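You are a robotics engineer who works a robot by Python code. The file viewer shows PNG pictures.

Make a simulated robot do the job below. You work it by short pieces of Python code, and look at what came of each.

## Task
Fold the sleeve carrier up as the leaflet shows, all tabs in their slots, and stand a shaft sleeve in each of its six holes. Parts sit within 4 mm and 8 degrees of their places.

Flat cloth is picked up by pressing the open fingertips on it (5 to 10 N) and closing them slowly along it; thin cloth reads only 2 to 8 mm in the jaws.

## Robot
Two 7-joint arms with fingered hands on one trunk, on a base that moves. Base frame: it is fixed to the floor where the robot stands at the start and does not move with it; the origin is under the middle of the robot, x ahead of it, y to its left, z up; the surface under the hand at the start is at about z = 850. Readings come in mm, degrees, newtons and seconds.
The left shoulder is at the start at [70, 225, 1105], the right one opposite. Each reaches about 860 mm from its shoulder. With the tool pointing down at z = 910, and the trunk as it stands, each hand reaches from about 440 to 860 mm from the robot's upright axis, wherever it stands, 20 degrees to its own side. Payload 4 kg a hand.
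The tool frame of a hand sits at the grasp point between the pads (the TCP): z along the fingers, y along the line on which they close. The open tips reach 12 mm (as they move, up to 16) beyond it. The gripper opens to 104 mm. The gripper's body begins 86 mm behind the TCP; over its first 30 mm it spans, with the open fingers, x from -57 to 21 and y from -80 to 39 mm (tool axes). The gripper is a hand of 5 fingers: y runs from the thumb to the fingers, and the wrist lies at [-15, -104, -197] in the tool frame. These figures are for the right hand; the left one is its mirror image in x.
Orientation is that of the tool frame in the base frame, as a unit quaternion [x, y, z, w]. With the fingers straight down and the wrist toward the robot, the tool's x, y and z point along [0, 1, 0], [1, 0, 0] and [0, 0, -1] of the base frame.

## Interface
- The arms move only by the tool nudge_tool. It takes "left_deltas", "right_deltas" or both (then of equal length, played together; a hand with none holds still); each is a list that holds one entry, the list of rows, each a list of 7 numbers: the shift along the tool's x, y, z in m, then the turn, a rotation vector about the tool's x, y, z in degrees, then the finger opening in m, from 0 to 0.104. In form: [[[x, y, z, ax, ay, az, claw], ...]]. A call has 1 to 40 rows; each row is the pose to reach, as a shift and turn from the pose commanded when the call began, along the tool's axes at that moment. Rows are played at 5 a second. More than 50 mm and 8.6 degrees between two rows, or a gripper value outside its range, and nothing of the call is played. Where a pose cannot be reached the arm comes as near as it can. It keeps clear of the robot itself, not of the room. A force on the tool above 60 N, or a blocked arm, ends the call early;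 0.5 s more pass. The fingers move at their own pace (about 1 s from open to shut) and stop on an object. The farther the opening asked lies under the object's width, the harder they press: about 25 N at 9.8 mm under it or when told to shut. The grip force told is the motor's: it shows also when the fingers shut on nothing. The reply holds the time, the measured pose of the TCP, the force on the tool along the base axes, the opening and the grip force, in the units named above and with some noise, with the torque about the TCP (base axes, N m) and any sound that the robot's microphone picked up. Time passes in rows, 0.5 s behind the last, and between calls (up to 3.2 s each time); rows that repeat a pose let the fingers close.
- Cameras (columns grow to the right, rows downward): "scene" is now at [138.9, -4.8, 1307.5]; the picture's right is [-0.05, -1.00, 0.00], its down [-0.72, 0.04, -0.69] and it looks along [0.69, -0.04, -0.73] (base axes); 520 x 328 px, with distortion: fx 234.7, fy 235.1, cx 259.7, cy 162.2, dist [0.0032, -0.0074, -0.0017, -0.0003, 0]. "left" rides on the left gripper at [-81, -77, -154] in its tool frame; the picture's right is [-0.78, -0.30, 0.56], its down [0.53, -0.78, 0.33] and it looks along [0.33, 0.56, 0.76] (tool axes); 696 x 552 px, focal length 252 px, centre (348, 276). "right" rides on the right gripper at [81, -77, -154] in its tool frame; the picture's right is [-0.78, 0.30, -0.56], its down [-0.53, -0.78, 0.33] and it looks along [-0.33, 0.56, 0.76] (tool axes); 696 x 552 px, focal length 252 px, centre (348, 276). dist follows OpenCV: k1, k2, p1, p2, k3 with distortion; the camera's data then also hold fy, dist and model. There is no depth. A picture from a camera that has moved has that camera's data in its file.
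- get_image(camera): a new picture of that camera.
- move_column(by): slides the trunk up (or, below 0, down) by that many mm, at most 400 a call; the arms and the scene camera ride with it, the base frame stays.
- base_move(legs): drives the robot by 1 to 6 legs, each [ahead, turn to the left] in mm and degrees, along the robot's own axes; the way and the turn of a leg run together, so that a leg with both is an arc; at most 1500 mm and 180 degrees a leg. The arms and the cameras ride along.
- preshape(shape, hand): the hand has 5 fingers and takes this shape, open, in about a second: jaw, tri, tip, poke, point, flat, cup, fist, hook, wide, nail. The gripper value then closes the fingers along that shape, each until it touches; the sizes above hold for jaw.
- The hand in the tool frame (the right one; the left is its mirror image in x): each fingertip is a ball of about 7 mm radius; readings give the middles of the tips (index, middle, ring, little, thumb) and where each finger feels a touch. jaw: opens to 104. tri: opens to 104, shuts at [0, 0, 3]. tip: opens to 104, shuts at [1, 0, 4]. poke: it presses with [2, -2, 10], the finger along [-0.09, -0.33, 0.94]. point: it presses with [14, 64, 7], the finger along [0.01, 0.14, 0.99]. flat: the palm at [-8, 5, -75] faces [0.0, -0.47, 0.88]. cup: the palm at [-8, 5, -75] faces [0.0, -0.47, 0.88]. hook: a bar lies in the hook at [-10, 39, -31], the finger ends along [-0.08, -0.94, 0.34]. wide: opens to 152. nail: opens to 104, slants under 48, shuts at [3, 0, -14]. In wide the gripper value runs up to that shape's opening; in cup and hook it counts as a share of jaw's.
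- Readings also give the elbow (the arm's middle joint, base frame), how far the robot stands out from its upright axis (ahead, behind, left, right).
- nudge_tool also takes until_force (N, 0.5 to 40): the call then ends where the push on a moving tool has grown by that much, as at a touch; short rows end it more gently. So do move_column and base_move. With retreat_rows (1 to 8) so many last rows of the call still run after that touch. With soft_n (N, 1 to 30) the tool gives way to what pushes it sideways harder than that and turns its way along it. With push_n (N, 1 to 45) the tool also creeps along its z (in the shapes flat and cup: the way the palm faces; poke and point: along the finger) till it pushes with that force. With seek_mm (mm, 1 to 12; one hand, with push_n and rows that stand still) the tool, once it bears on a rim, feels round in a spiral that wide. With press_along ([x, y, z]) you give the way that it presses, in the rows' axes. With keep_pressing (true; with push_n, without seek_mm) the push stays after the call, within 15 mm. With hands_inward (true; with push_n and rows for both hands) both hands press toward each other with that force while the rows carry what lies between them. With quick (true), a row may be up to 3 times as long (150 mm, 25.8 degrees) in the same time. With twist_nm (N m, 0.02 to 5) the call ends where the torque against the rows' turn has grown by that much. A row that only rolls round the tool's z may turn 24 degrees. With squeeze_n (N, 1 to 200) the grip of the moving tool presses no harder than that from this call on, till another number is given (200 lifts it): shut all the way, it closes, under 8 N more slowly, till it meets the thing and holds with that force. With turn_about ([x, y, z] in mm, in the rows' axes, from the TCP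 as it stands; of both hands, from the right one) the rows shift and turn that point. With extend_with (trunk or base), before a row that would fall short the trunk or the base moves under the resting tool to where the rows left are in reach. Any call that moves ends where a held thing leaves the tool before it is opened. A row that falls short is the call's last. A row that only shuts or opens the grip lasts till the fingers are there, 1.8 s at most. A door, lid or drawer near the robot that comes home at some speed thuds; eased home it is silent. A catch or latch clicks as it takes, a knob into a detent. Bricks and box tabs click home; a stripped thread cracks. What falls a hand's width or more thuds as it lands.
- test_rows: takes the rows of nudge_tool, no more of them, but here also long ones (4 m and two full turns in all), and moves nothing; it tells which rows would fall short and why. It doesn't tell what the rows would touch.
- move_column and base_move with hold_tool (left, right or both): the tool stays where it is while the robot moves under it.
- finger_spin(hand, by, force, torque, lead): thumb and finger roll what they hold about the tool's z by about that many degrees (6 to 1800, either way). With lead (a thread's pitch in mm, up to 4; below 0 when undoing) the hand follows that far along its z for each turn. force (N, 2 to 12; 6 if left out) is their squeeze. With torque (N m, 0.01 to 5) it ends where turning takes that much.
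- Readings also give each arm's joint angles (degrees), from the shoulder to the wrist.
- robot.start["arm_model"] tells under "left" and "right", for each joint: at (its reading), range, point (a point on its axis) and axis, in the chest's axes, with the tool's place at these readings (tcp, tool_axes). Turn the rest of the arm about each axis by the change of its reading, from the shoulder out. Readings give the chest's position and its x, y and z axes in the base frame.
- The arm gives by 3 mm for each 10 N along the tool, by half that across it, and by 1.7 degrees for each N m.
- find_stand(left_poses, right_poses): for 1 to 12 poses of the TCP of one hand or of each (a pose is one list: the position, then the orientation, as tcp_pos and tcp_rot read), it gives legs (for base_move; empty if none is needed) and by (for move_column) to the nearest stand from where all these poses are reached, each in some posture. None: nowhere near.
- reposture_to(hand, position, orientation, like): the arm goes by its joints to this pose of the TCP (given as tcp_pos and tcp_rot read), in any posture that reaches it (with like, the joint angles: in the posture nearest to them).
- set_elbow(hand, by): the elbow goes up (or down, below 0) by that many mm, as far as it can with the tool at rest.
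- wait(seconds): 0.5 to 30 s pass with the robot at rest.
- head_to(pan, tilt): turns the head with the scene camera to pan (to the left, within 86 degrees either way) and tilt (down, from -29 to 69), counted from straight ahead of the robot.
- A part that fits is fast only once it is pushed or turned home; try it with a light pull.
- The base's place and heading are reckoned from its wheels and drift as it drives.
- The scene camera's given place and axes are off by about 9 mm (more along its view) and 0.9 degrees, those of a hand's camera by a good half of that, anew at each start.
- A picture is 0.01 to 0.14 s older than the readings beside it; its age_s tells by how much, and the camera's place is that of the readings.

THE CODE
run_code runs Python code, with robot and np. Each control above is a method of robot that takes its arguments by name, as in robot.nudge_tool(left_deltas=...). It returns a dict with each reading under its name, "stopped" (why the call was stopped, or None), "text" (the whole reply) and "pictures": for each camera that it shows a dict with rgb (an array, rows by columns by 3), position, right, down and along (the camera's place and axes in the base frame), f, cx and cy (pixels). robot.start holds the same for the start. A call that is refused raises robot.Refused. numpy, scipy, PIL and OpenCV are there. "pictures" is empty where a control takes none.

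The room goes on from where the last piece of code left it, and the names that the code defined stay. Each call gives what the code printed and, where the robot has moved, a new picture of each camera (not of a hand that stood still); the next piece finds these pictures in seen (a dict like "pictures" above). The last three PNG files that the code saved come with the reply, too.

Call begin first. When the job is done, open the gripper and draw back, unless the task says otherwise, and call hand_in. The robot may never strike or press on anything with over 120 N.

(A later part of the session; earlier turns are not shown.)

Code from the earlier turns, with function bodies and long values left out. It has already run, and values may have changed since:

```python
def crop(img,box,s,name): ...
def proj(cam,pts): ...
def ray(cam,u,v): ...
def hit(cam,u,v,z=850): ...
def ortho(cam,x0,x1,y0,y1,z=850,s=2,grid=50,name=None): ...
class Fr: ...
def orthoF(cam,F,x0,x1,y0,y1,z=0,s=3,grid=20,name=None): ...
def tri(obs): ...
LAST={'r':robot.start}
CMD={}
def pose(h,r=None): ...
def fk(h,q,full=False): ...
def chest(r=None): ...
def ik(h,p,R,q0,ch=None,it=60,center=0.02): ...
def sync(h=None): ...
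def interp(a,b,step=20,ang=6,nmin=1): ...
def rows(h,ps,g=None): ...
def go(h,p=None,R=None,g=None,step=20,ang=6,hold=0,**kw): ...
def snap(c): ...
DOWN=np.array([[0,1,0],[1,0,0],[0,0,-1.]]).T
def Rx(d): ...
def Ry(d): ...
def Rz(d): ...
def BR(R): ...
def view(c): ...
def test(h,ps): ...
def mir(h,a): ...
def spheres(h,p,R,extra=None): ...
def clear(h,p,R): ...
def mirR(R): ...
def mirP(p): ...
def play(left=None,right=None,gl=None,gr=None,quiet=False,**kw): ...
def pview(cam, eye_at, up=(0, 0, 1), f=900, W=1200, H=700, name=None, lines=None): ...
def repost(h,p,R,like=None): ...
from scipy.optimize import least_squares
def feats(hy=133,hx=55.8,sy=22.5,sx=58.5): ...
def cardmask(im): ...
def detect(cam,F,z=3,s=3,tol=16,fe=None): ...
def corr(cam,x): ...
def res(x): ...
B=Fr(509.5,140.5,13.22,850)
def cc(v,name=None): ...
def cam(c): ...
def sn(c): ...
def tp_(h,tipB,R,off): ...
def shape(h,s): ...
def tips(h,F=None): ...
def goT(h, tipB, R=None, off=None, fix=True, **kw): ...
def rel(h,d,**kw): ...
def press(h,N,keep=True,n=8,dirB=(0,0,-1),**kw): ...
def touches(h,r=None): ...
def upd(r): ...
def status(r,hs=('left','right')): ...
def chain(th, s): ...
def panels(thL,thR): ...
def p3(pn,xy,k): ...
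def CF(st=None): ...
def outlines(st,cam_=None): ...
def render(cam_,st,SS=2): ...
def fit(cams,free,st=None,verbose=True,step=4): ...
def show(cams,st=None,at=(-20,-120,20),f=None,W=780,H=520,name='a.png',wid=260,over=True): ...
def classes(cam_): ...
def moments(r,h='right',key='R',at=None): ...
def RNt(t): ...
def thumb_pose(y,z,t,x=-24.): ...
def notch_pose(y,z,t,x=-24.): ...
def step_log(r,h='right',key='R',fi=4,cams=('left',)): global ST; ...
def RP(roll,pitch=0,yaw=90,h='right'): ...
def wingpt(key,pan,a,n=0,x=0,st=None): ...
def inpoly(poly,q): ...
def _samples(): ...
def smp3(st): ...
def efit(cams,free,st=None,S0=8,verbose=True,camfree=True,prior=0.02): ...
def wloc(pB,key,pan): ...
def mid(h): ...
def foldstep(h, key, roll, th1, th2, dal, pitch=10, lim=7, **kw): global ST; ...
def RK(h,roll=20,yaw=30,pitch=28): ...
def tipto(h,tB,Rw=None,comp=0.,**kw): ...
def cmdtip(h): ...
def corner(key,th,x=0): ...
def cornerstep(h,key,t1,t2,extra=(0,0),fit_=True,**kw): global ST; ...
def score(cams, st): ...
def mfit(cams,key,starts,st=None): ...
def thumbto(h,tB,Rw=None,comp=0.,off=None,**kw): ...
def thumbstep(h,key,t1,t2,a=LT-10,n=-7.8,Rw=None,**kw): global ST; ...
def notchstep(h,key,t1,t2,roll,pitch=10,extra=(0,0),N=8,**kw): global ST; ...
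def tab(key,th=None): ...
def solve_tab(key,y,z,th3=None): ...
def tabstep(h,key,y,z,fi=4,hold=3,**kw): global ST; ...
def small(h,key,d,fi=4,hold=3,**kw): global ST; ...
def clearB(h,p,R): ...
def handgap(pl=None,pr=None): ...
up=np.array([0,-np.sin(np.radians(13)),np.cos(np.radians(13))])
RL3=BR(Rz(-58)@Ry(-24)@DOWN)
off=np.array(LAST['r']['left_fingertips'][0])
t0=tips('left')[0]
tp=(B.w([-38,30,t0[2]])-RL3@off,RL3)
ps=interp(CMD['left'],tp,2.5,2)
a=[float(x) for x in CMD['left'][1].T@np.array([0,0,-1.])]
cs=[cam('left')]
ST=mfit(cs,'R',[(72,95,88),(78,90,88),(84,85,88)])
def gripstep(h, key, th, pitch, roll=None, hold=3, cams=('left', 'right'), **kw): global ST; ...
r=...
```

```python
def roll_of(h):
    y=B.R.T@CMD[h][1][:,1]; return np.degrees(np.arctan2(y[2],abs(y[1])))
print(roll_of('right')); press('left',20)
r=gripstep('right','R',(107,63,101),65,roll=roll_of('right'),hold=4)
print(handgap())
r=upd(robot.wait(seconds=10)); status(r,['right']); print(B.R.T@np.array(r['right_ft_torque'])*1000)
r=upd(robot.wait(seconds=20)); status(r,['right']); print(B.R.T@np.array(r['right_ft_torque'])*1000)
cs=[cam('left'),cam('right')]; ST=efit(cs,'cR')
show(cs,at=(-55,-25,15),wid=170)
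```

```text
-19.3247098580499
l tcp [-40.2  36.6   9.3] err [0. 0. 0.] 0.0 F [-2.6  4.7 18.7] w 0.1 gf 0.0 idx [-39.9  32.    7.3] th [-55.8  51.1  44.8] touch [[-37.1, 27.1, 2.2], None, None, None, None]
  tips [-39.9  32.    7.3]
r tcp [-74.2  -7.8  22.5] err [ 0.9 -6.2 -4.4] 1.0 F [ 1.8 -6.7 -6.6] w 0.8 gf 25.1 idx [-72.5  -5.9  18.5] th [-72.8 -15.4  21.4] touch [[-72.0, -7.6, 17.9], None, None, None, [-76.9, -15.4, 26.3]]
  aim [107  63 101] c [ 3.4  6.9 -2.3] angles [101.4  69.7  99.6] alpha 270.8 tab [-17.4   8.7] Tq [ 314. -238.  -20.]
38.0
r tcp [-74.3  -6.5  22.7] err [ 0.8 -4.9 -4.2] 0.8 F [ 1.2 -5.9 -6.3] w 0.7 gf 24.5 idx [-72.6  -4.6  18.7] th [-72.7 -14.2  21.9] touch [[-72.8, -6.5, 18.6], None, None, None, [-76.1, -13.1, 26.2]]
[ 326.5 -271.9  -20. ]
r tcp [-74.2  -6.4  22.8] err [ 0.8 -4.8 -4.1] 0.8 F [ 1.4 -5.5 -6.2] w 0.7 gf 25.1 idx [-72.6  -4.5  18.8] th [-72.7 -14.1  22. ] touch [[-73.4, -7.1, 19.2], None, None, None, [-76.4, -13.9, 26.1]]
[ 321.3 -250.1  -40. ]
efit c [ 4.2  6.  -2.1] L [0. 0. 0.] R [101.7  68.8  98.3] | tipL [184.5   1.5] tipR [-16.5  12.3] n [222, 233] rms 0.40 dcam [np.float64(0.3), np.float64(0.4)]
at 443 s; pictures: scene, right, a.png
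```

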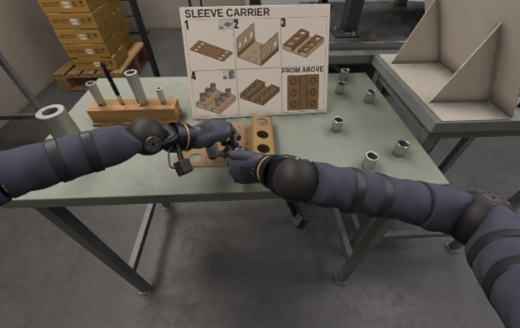

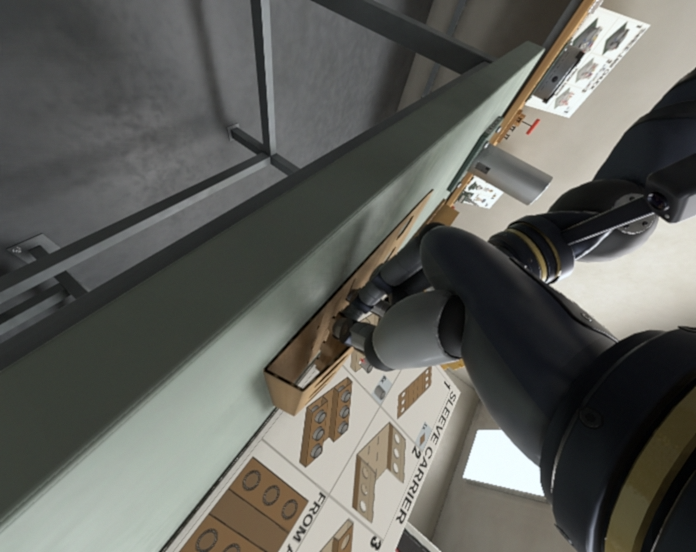

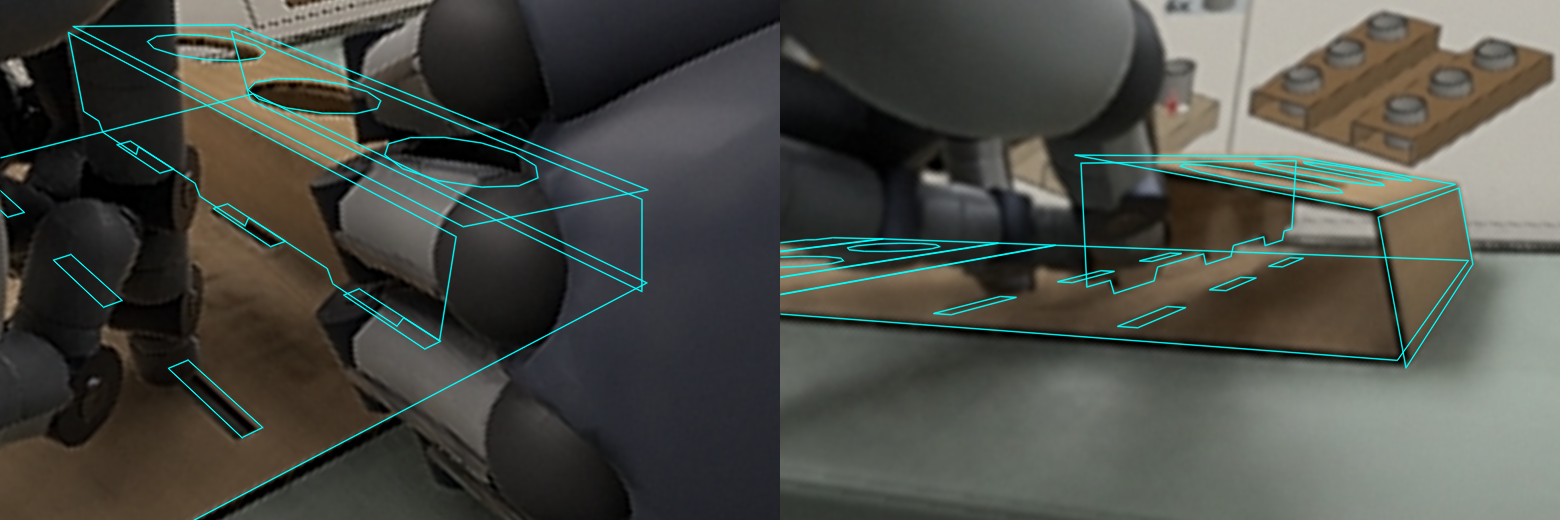

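```python
def aimstep(h,key,y,z,al=270,gain=1.0,**kw):
    s=-1 if key=='R' else 1
    t=least_squares(lambda t:tab(key,[t[0],t[1],al-t[0]-t[1]])-[s*y,z],ST[key][:2]).x
    th=np.r_[t,al-t.sum()]; return gripstep(h,key,ST[key]+(th-ST[key])*gain,65,**kw)
r=aimstep('right','R',22.3,8,gain=0.9)
r=aimstep('right','R',22.3,7)
r=aimstep('right','R',22.3,5.5)
print(roll_of('right'))
show([cam('left'),cam('right')],at=(-55,-30,12),wid=130)
```

```text
r tcp [-74.4  -8.9  23.4] err [ 0.6 -2.3 -2.3] 1.0 F [ 1.1 -2.6 -5.1] w 0.7 gf 24.8 idx [-72.8  -7.1  19.4] th [-72.9 -16.6  22.7] touch [[-72.2, -9.2, 18.9], None, None, None, [-76.2, -15.5, 27.2]]
  aim [90.6 81.6 97.7] c [ 4.4  6.5 -2.1] angles [ 97.3  73.7 100.6] alpha 271.7 tab [-19.7   9.1] Tq [ 270. -207.  -30.]
r tcp [-74.2 -12.   23.6] err [ 0.8 -2.4 -0.1] 0.6 F [ 1.3 -2.1 -4.3] w 0.4 gf 25.1 idx [-72.6 -10.1  19.6] th [-72.7 -19.7  22.7] touch [[-71.6, -13.1, 20.0], None, None, None, [-76.1, -18.4, 26.3]]
  aim [89.1 84.3 96.6] c [ 3.7  6.6 -2.1] angles [92.6 79.  99.5] alpha 271.1 tab [-21.4   8.7] Tq [ 223. -186.  -60.]
r tcp [-75.6 -11.   21. ] err [-0.6 -0.2  0.5] 0.6 F [ 2.8 -1.4 -2.6] w 0.3 gf 25.3 idx [-73.5  -7.6  16.4] th [-74.  -19.   20.2] touch [[-73.4, -11.4, 16.5], None, None, None, [-76.1, -16.1, 24.2]]
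  aim [88.7 86.2 95.1] c [ 4.1  6.7 -2.1] angles [88.8 86.5 96.7] alpha 272.0 tab [-23.2   5.1] Tq [ 150. -148.  -50.]
-17.585397644830582
at 448 s; pictures: scene, right, a.png
```

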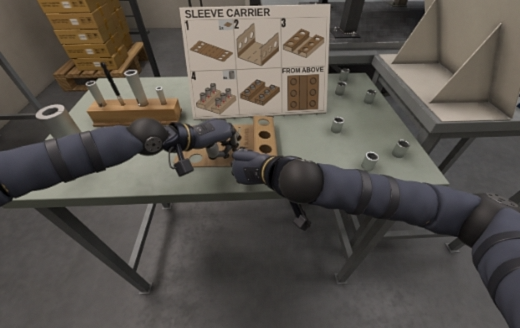

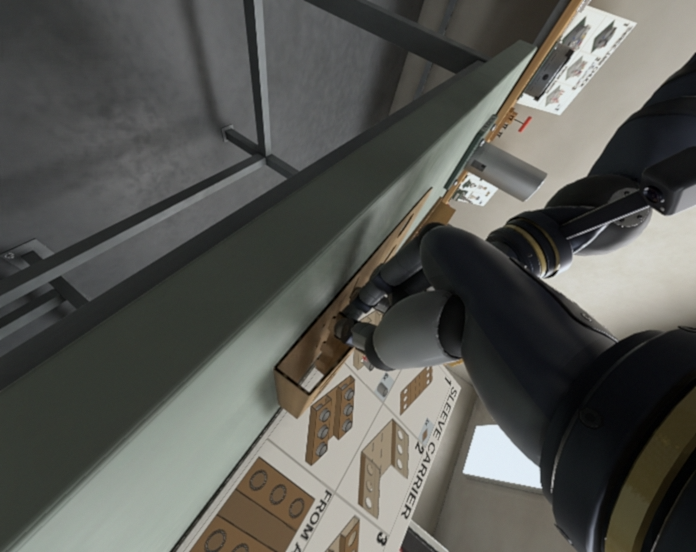

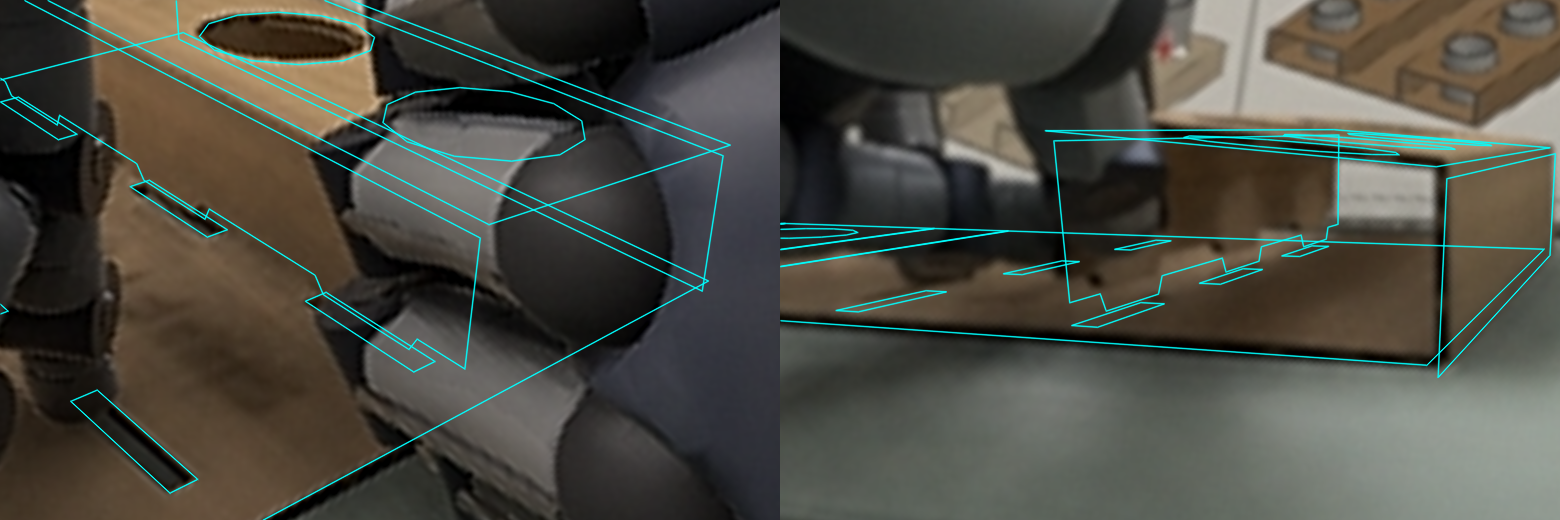

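```python
def look(key,st=None,S0=6):
    global ST
    cs=[cam('left'),cam('right')]; ST=efit(cs,'c'+key,st,verbose=False,S0=S0); print('   c',ST['c'],'angles',ST[key],'alpha %.1f'%ST[key].sum(),'tab',tab(key)); return efit.cams
for d in ([0,1.0,-1.2],[0,0.3,-1.5],[0,0.3,-1.5],[0,0,-1.5]):
    r=rel('right',d,step=0.6,hold=3); cm=look('R')
    if 'click' in r['text'] or (B.R.T@np.array(r['right_mean force']))[2]>3: break
show(cm,at=(-55,-30,12),wid=130)
```

```text
r tcp [-74.7 -11.2  18.6] err [ 0.3 -1.4 -0.7] 0.6 F [ 1.2 -2.  -1.9] w 0.3 gf 25.8 idx [-72.6  -7.8  14. ] th [-73.1 -19.2  17.8] touch [[-72.6, -11.9, 14.5], None, None, None, [-74.3, -16.7, 21.4]]
   c [ 4.6  6.4 -2. ] angles [90.5 86.2 96. ] alpha 272.6 tab [-22.6   3.8]
r tcp [-75.8 -10.5  18.5] err [-0.8 -1.   0.7] 0.6 F [-0.8 -1.2 -2. ] w 0.3 gf 24.8 idx [-73.7  -7.2  13.9] th [-74.2 -18.5  17.7] touch [[-73.2, -11.0, 14.1], None, None, None, [-75.3, -14.8, 20.8]]
   c [ 4.6  4.7 -1.9] angles [93.4 82.9 96.5] alpha 272.8 tab [-21.4   4.1]
r tcp [-75.2 -10.5  17.1] err [-0.1 -1.3  0.8] 0.6 F [ 0.4 -2.7 -0.6] w 0.3 gf 25.4 idx [-73.1  -7.1  12.5] th [-72.8 -17.2  17.4] touch [[-72.7, -11.1, 12.3], None, None, None, [-75.0, -15.2, 19.6]]
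   c [ 4.4  4.8 -2.1] angles [95.8 81.3 96.3] alpha 273.4 tab [-20.5   3.3]
r tcp [-75.3 -10.4  17. ] err [-0.2 -1.2  2.2] 0.5 F [ 0.6 -3.2 -0.1] w 0.3 gf 25.1 idx [-73.2  -7.   12.4] th [-72.9 -17.1  17.3] touch [[-72.7, -11.0, 12.8], None, None, None, [-75.4, -14.9, 19.3]]
   c [ 4.7  4.8 -2. ] angles [96.1 81.1 96.4] alpha 273.5 tab [-20.5   3.2]
at 454 s; pictures: scene, right, a.png
```

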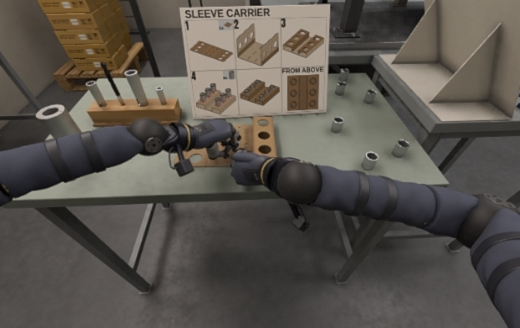

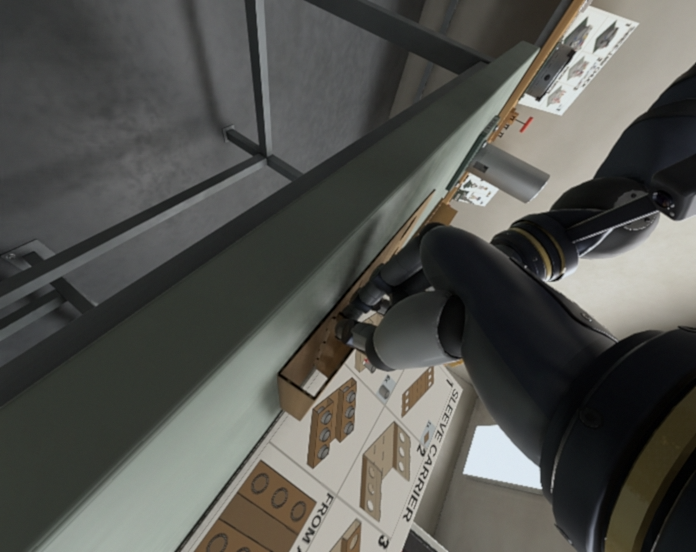

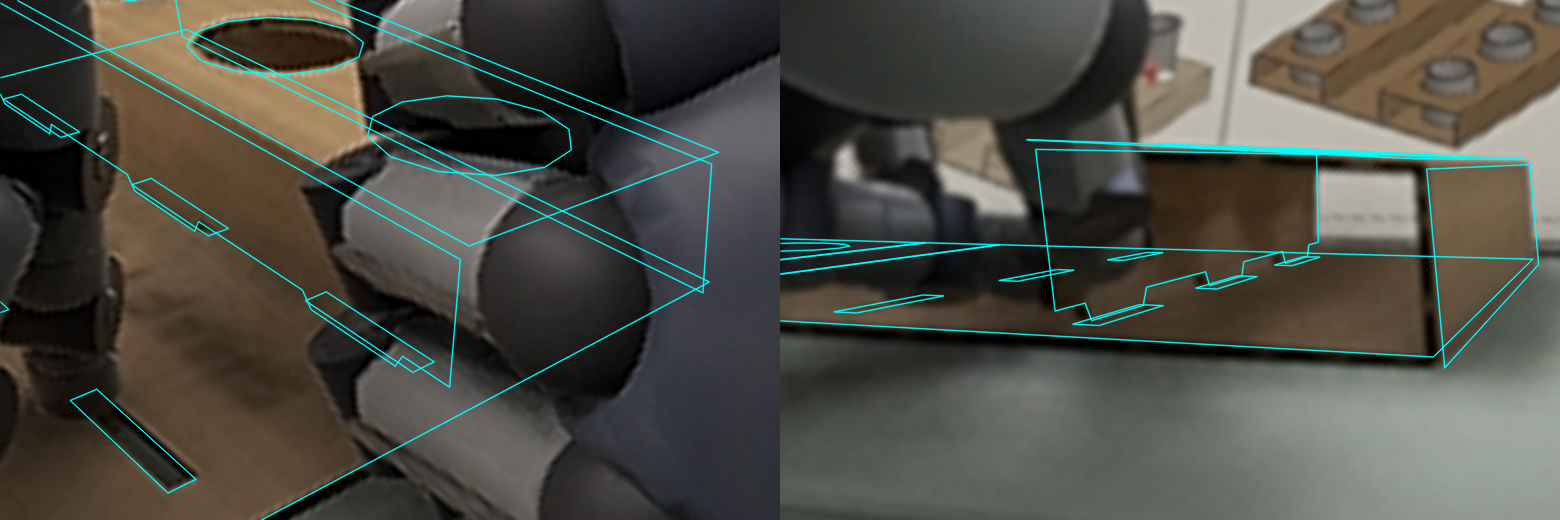

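```python
for d in ([0,-1.3,0],[0,-1.3,-0.2],[0,-1.2,-0.3],[0,-1.0,-0.5]):
    r=rel('right',d,step=0.6,hold=3); cm=look('R')
    if 'click' in r['text'] or (B.R.T@np.array(r['right_mean force']))[2]>3 or tab('R')[0]<-23.3: break
show(cm,at=(-55,-30,12),wid=130)
```

```text
r tcp [-75.5 -10.8  16.6] err [-0.4 -0.3  1.8] 0.6 F [ 2.1 -0.1  3. ] w 0.3 gf 24.9 idx [-73.4  -7.4  12. ] th [-73.1 -17.5  16.9] touch [[-72.2, -11.0, 12.3], None, None, None, [-76.1, -14.8, 18.7]]
   c [ 4.4  4.8 -2.1] angles [95.9 81.1 95.9] alpha 272.9 tab [-20.3   3.4]
r tcp [-74.8 -11.9  16.3] err [ 0.3 -0.1  1.7] 0.6 F [2.5 0.5 2.6] w 0.3 gf 25.1 idx [-72.7  -8.5  11.7] th [-71.9 -19.5  17.9] touch [[-72.0, -11.1, 10.9], None, None, None, [-73.6, -15.7, 19.2]]
   c [ 4.5  4.8 -2. ] angles [95.5 81.5 95.6] alpha 272.6 tab [-20.3   3.4]
r tcp [-74.5 -13.   15.3] err [0.5 0.  1. ] 0.4 F [ 2.8  1.2 -0.8] w 0.3 gf 25.2 idx [-72.5  -9.6  10.7] th [-72.  -20.8  16.2] touch [[-72.1, -11.6, 11.8], None, None, None, [-74.2, -17.4, 18.4]]
TEXT: ['heard: click, click, click']
   c [ 4.3  4.8 -2. ] angles [93.9 84.  96.6] alpha 274.5 tab [-21.9   2.5]
at 458 s; pictures: scene, a.png
```

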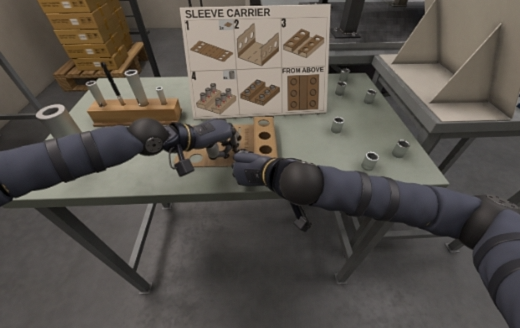

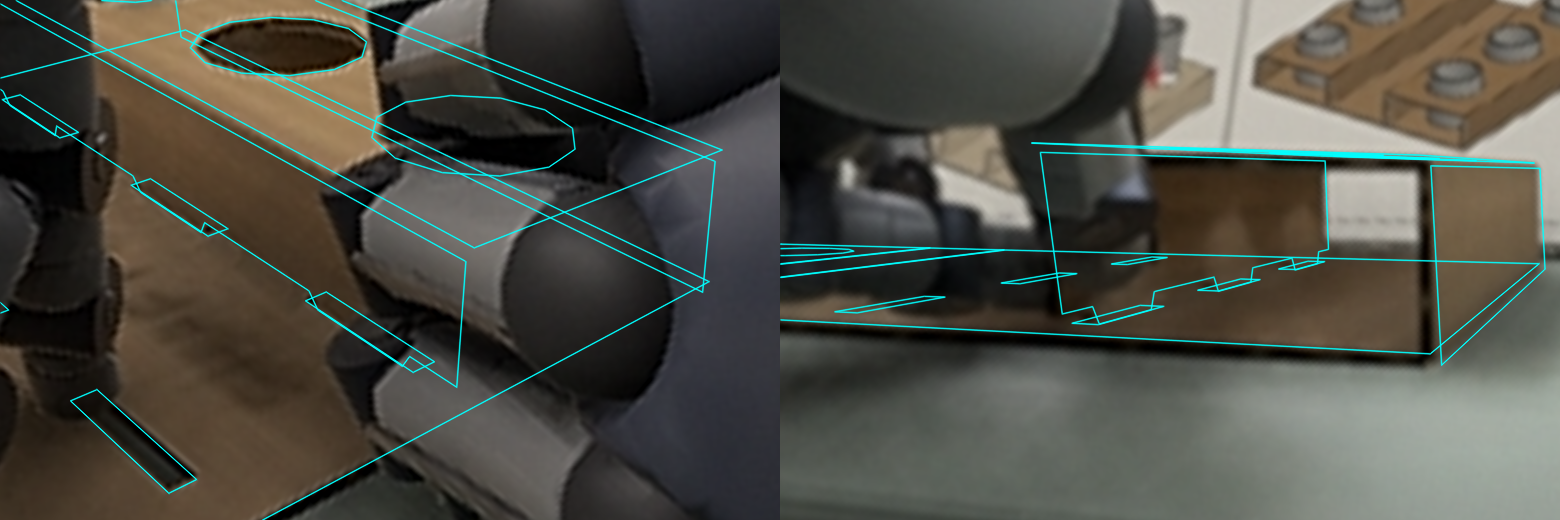

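```python
for d in ([0,0,-1.5],[0,0,-1.5],[0,0,-1.5]):
    r=rel('right',d,step=0.6,hold=3); cm=look('R')
    if (B.R.T@np.array(r['right_mean force']))[2]>7: break
show(cm,at=(-55,-30,12),wid=130,over=False)
```

```text
r tcp [-75.4 -13.2  13.3] err [-0.4 -0.2  0.5] 0.4 F [2.7 2.  1. ] w 0.3 gf 25.3 idx [-73.3  -9.8   8.7] th [-72.9 -21.   14.2] touch [[-73.0, -12.3, 9.4], None, None, None, [-74.8, -17.1, 16.3]]
   c [ 4.7  4.2 -1.9] angles [93.6 84.6 96.9] alpha 275.1 tab [-22.3   2.3]
r tcp [-75.1 -12.7  13.2] err [-0.   0.3  1.9] 0.5 F [0.8 1.9 2.5] w 0.3 gf 25.0 idx [-73.   -9.3   8.6] th [-72.6 -20.5  14.1] touch [[-73.3, -12.0, 8.5], None, None, None, [-74.4, -15.9, 15.5]]
   c [ 4.5  4.4 -2. ] angles [95.1 83.  97.8] alpha 276.0 tab [-22.    2.4]
r tcp [-75.2 -12.7  13.1] err [-0.1  0.3  3.3] 0.7 F [2.8 1.7 5.5] w 0.3 gf 25.1 idx [-73.1  -9.3   8.5] th [-72.7 -20.5  14. ] touch [[-73.1, -12.0, 8.7], None, None, None, [-74.8, -15.5, 15.8]]
   c [ 4.6  5.1 -2. ] angles [94.3 85.9 97.3] alpha 277.4 tab [-23.    0.5]
at 462 s; pictures: scene, a.png
```

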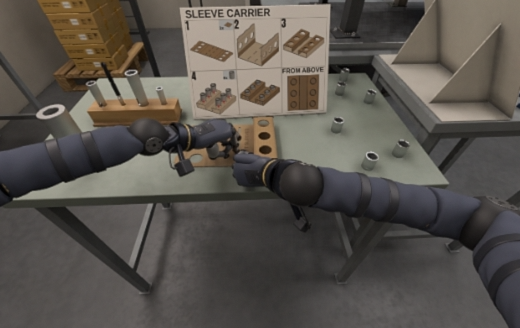

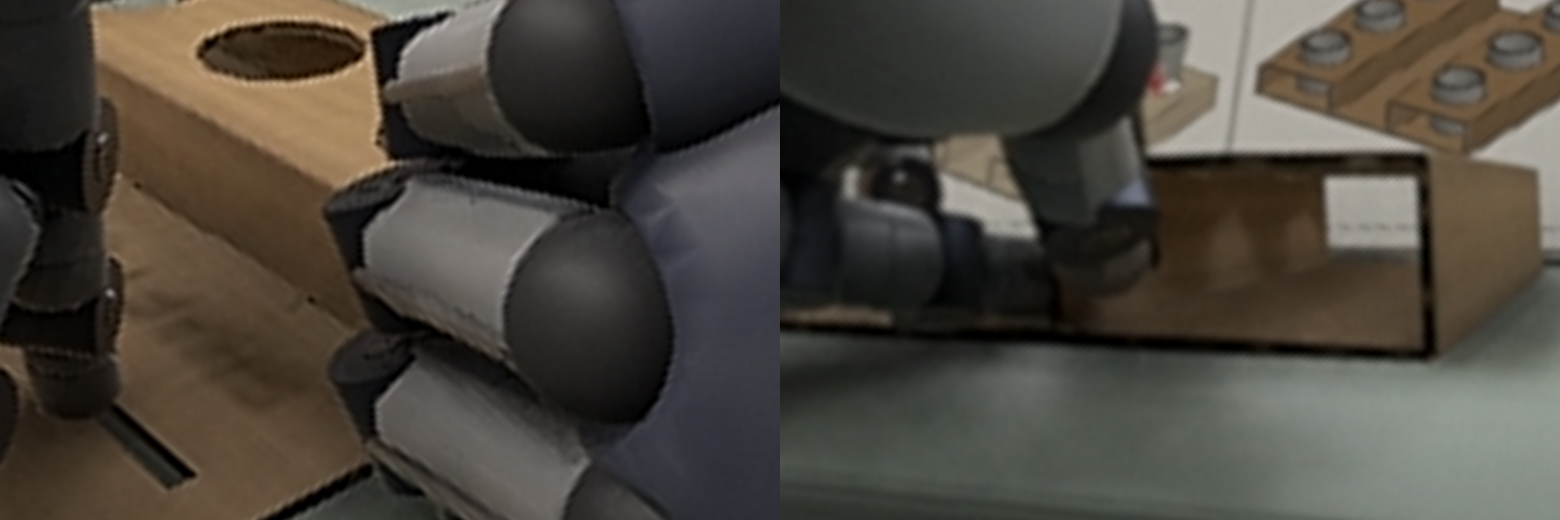

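```python
p0,R0=CMD['right']
r=play(right=[(p0+[0,0,1.5],R0,0.004),(p0+[0,0,3],R0,0.007),(p0+[0,0,4],R0,0.008),(p0+[0,0,4],R0,0.008),(p0+[0,0,4],R0,0.008)])
r=rel('right',[-26,0,2],step=2,hold=1,until_force=4)
r=rel('right',[-15,-10,45],step=6,hold=1,quiet=True)
r=go('right',B.w([-85,-60,85]),RK('right',0,25,45),step=8,ang=5,hold=3); sync('right')
cm=look('R')
show(cm,at=(-60,-45,12),wid=130); show(cm,at=(-60,-45,12),wid=130,over=False,name='b.png')
```

```text
r tcp [-75.3 -14.7  14.9] err [-0.2 -1.7  1.1] 0.2 F [0.  0.1 0.2] w 6.7 gf 0.0 idx [-71.2  -5.7   8.6] th [-73.1 -25.6  16.8] touch [[-71.1, -5.5, 3.0], None, None, None, None]
r tcp [-100.4  -13.8   16. ] err [ 0.6 -0.8  0.2] 0.2 F [-0.1  0.2  0.2] w 6.5 gf 0.1 idx [-97.1  -4.4  10.3] th [-97.6 -25.2  17.9] touch None
r tcp [-84.8 -60.8  85. ] err [ 0.2 -0.8  0. ] 0.5 F [-0.1 -0.6  0.5] w 6.5 gf 0.1 idx [-75.7 -55.6  89.7] th [-90.1 -62.9  74.7] touch None
   c [ 4.3  4.8 -2. ] angles [89.7 82.9 86.8] alpha 259.4 tab [-17.1   8.3]
at 474 s; pictures: scene, right, a.png, b.png
```

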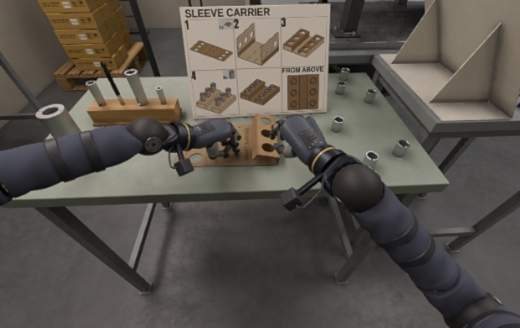

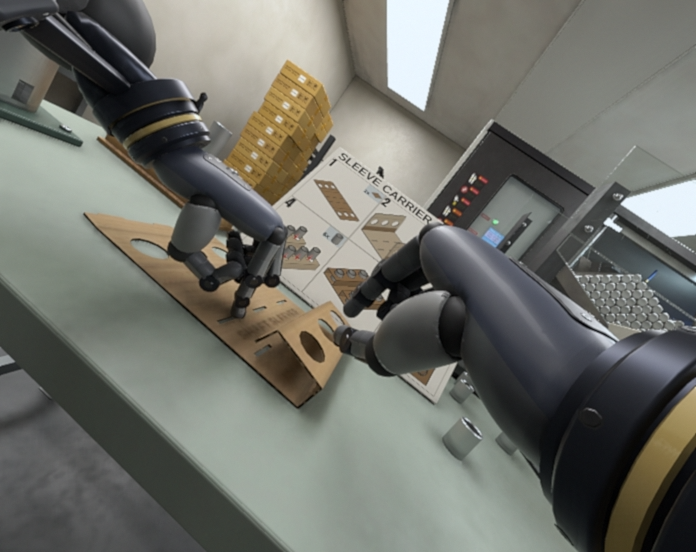

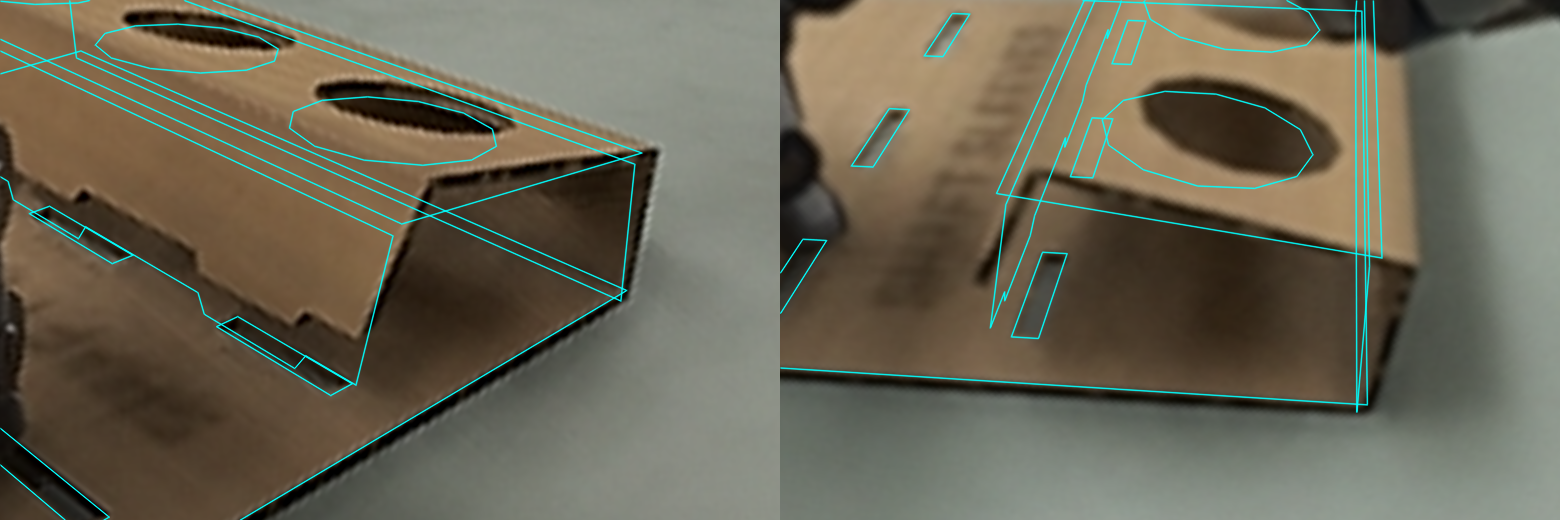

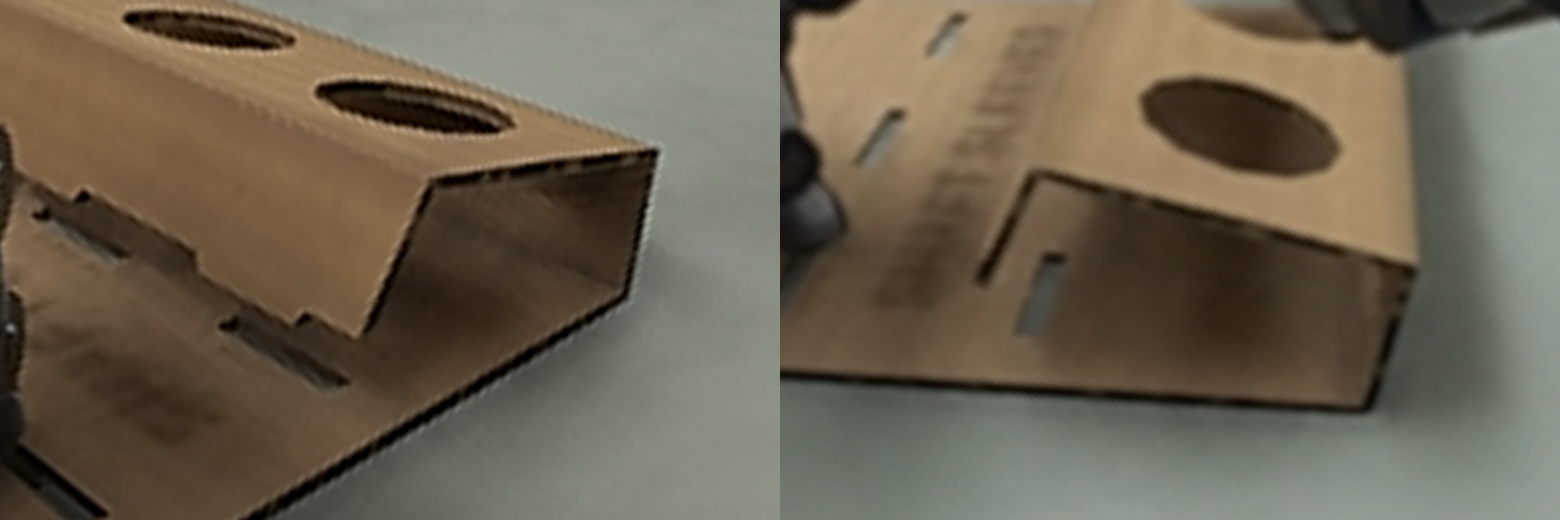

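```python
cs=[cam('left'),cam('right')]; ST=mfit(cs,'R',[(80,85,85),(78,88,88),(82,82,86)]); print(tab('R'))
show(efit.cams,at=(-60,-45,12),wid=130)
```

```text
[(139, array([78.6, 88.1, 79. ])), (139, array([78.7, 88. , 78.8])), (138, array([78.7, 88. , 78.9]))]
efit c [ 4.3  4.8 -2. ] L [0. 0. 0.] R [78.7 88.  78.9] | tipL [184.5   1.5] tipR [-18.2  18.1] n [318, 293] rms 0.40 dcam [np.float64(0.9), np.float64(0.4)]
[-17.   15.4]
at 474 s; pictures: a.png
```

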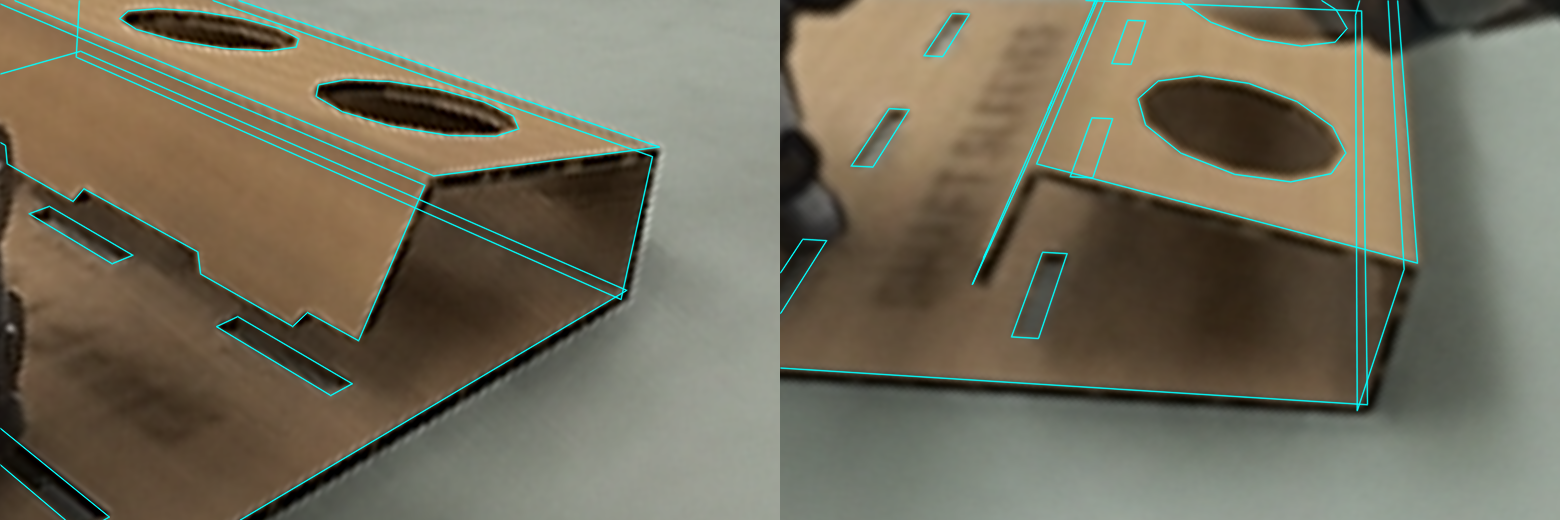

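```python
r=play(right=[CMD['right']]*3,gr=0.012,quiet=True); ft=np.array(r['right_fingertips']); PC=(ft[0]+ft[4])/2
Rw=RP(14,62); tg=wingpt('R',2,13,0,-75); print(tg,clearB('right',B.w(tg)-Rw@PC,Rw),handgap(pr=(B.w(tg)-Rw@PC,Rw)))
r=go('right',B.w(tg+[-45,-10,40])-Rw@PC,Rw,step=8,ang=4,quiet=True)
r=go('right',B.w(tg+[-28,0,2])-Rw@PC,Rw,step=5,hold=4,quiet=True); sync('right')
r=go('right',B.w(tg+[-20,0,0])-Rw@PC,Rw,step=3,hold=4)
r=go('right',B.w(tg)-Rw@PC,Rw,step=2,hold=3,until_force=3)
print(wloc(tips('right')[0],'R',2),wloc(tips('right')[4],'R',2))
if not r['stopped']:
    r=play(right=[CMD['right']]*4,gr=0.0,squeeze_n=22)
    cm=look('R',dict(ST,R=ST['R']+[0,0,4])); print(wloc(tips('right')[0],'R',2),wloc(tips('right')[4],'R',2))
    show(cm,at=(-55,-30,15),wid=130)
```

```text
[-71.4 -15.4  28.1] [ 54.  70.  86. 101.  62.  93.  55.  60.  36.  58.  81.  71.  85.] 63.0
r tcp [-95.8 -16.1  29.6] err [-1.5 -0.5 -0.7] 0.3 F [-0.1  0.2  0.1] w 9.9 gf 0.1 idx [-93.1  -2.5  30.3] th [-92.8 -29.3  24.6] touch None
r tcp [-75.  -17.2  28.4] err [-0.7 -1.6 -1.9] 0.3 F [ 0.1 -0.   0. ] w 9.9 gf 0.2 idx [-72.3  -3.6  29.1] th [-72.  -30.4  23.4] touch None
[-76.3  17.  -11.2] [-75.   11.1  15.6]
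r tcp [-73.6 -16.7  28. ] err [ 0.7 -1.1 -2.3] 0.3 F [0.6 0.4 0.3] w 0.0 gf 17.7 idx [-71.2 -10.4  25.7] th [-71.8 -21.9  24.8] touch [[-71.3, -13.3, 24.7], None, None, None, [-70.9, -17.4, 26.5]]
   c [ 4.6  4.4 -1.9] angles [78.2 87.  85.7] alpha 250.9 tab [-19.8  15.8]
[-75.2  18.5  -5.7] [-75.4  15.6   5.6]
at 488 s; pictures: scene, right, a.png
```

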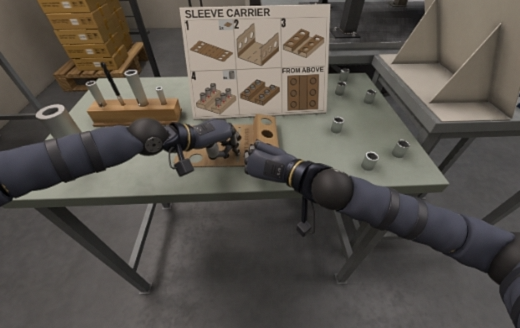

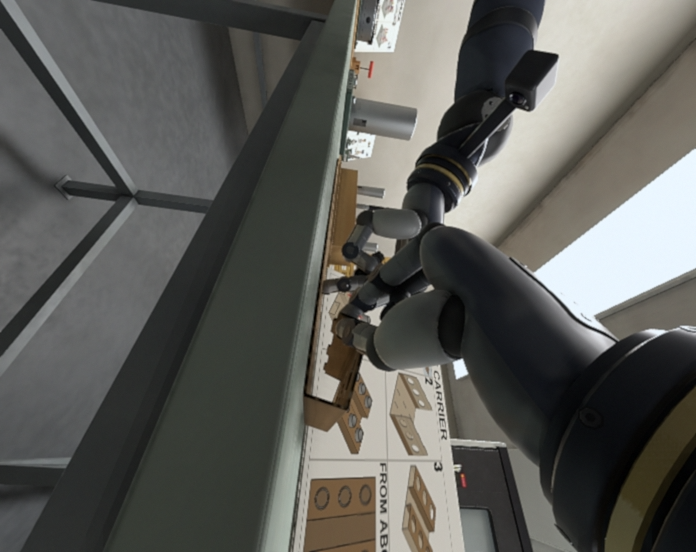

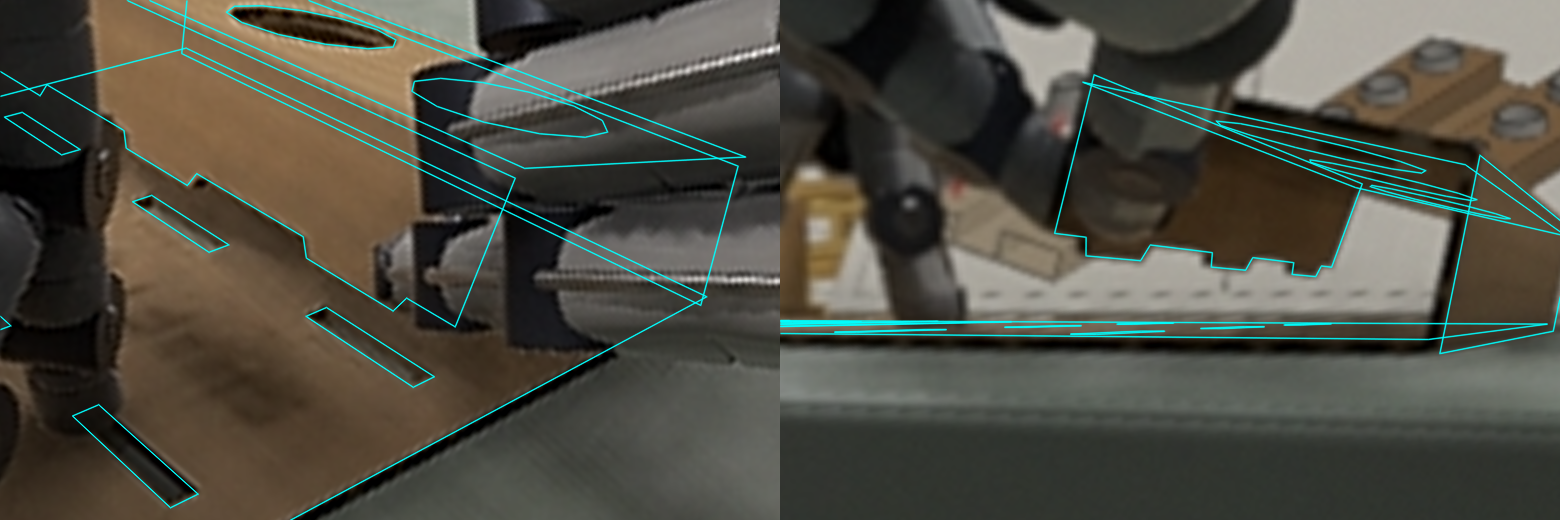

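```python
r=play(right=[CMD['right']]*4,gr=0.007,quiet=True)
r=rel('right',[0,-0.5,4.5],step=1,hold=3)
r=play(right=[CMD['right']]*4,gr=0.0,squeeze_n=22)
cm=look('R'); print(wloc(tips('right')[0],'R',2),wloc(tips('right')[4],'R',2))
r=aimstep('right','R',22.3,9,al=262)
r=aimstep('right','R',22.3,7.5,al=269)
r=aimstep('right','R',22.3,6,al=269)
print(roll_of('right'),wloc(tips('right')[0],'R',2),wloc(tips('right')[4],'R',2))
cm=look('R'); show(cm,at=(-55,-30,12),wid=130)
```

```text
r tcp [-75.5 -16.3  32. ] err [-1.2 -0.1 -2.8] 0.3 F [-0.2 -0.1  0.2] w 8.1 gf 2.9 idx [-73.1  -6.8  31.7] th [-73.9 -23.9  28.8] touch [[-73.3, -10.3, 28.4], None, None, None, [-74.7, -17.0, 32.5]]
r tcp [-75.4 -16.4  31.6] err [-1.1 -0.3 -3.2] 0.3 F [ 0.2  0.3 -0.1] w 6.0 gf 10.8 idx [-73.9  -9.3  30.9] th [-73.3 -22.4  28.3] touch [[-72.7, -12.8, 29.5], None, None, None, [-73.9, -17.2, 31.8]]
   c [ 4.5  4.2 -1.9] angles [77.9 82.6 81.9] alpha 242.4 tab [-17.7  21.9]
[-78.   19.7  -5.5] [-76.9  15.9   7.3]
r tcp [-75.6 -18.2  19.8] err [-1.2 -1.1 -3.4] 0.3 F [0.2 0.7 0.1] w 4.3 gf 9.9 idx [-74.  -11.8  16.8] th [-74.2 -24.9  18.3] touch [[-73.9, -15.9, 16.7], None, None, None, [-75.1, -20.6, 20.2]]
  aim [81.4 90.  90.7] c [ 4.4  3.9 -2. ] angles [79.7 92.1 94.2] alpha 266.0 tab [-24.8   8.2] Tq [-10.   2.   0.]
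r tcp [-75.5 -15.6  18.5] err [-1.1 -1.6 -4. ] 0.4 F [ 1.  -0.8 -0.1] w 3.3 gf 22.0 idx [-73.2 -10.   15.8] th [-74.1 -22.3  17.4] touch [[-73.8, -13.5, 15.2], None, None, None, [-74.6, -17.8, 18.3]]
  aim [88.2 84.7 96.1] c [ 4.4  3.9 -2. ] angles [86.7 88.6 97.8] alpha 273.2 tab [-24.7   5.1] Tq [85. 11. 40.]
r tcp [-74.9 -14.4  21.5] err [-0.6 -1.7 -2. ] 0.1 F [-0.4 -1.3  0.2] w 3.3 gf 22.5 idx [-72.8  -8.3  17.7] th [-73.5 -21.   19.9] touch [[-72.9, -11.3, 17.9], None, None, None, [-74.7, -15.1, 20.9]]
  aim [87.8 86.6 94.6] c [ 4.2  4.2 -2. ] angles [90.  81.9 94.1] alpha 265.9 tab [-20.2   8.6] Tq [29. -7.  0.]
-4.454039994115467 [-76.6  18.3  -5.6] [-76.8  15.2   6.9]
   c [ 4.4  4.9 -2. ] angles [89.2 82.8 93.5] alpha 265.4 tab [-20.3   8.5]
at 498 s; pictures: scene, right, a.png
```

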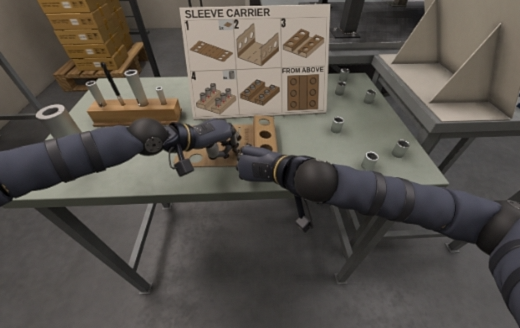

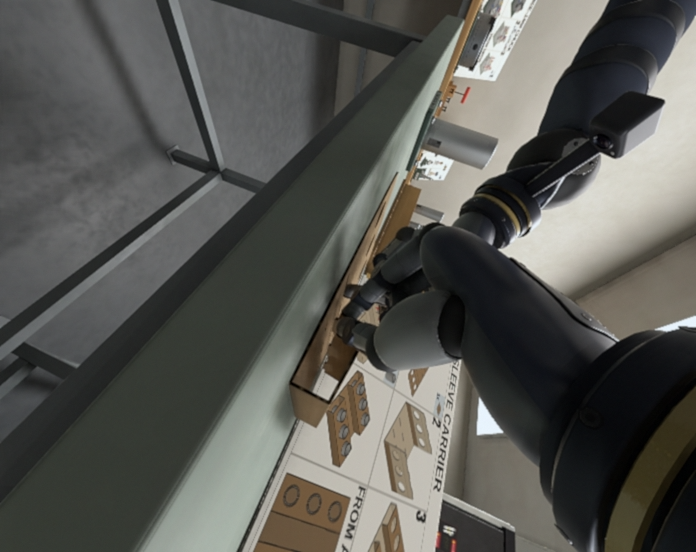

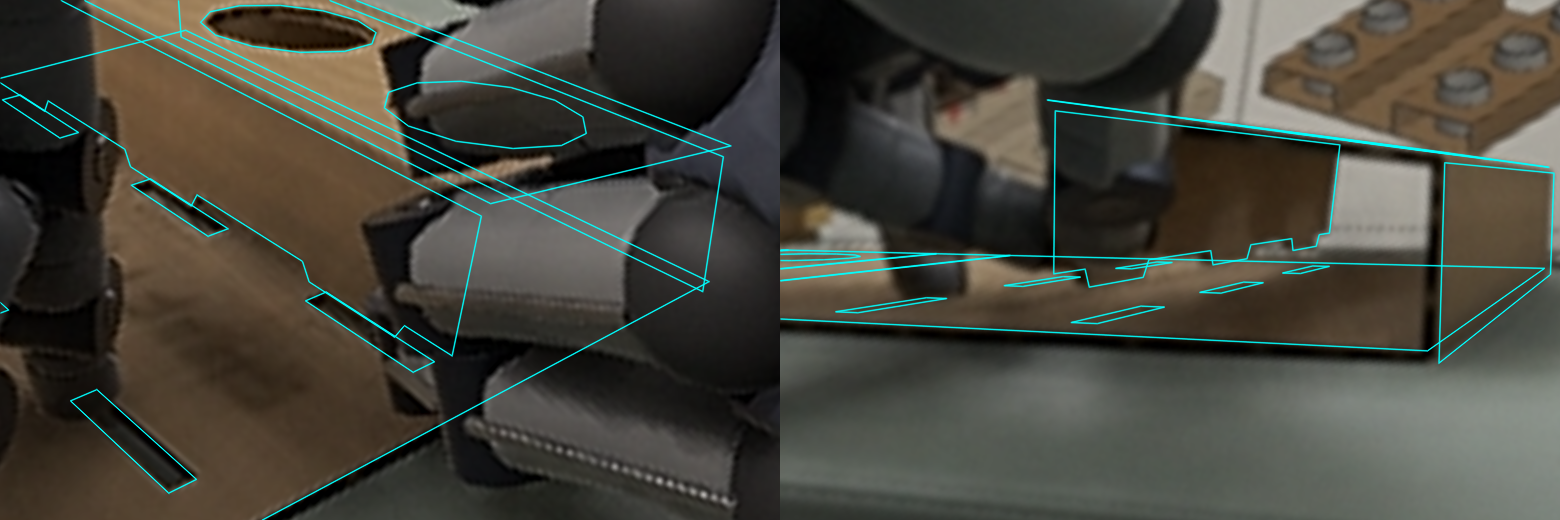

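```python
r=aimstep('right','R',22.3,6.0,al=268.5,gain=0.8)
r=aimstep('right','R',22.3,4.2,al=269,gain=0.8)
cm=look('R'); show(cm,at=(-55,-30,12),wid=130); print(roll_of('right'))
```

```text
r tcp [-75.2 -15.5  19. ] err [-0.9 -1.8 -2.6] 0.1 F [ 1.3 -0.4  0.1] w 3.5 gf 22.0 idx [-73.2  -9.7  14.9] th [-73.9 -22.2  17.7] touch [[-73.7, -12.5, 15.9], None, None, None, [-73.7, -16.7, 18.3]]
  aim [87.6 86.3 94. ] c [ 4.5  3.9 -1.9] angles [89.7 85.9 99.2] alpha 274.8 tab [-24.1   4.9] Tq [ 63.   6. -40.]
r tcp [-75.7 -15.6  18.8] err [-1.4 -2.2 -2.3] 0.4 F [-0.4 -0.1 -0.2] w 3.5 gf 21.8 idx [-73.6  -9.4  15.2] th [-74.2 -20.6  18.4] touch [[-74.3, -12.0, 15.7], None, None, None, [-74.0, -16.5, 17.9]]
  aim [87.9 88.2 94.1] c [ 4.1  4.  -2. ] angles [87.2 87.9 94.6] alpha 269.8 tab [-22.8   5.2] Tq [ 34. -29. -10.]
   c [ 4.6  4.5 -1.9] angles [86.9 87.6 93.9] alpha 268.3 tab [-22.4   5.9]
-2.2853473947232508
at 501 s; pictures: scene, right, a.png
```

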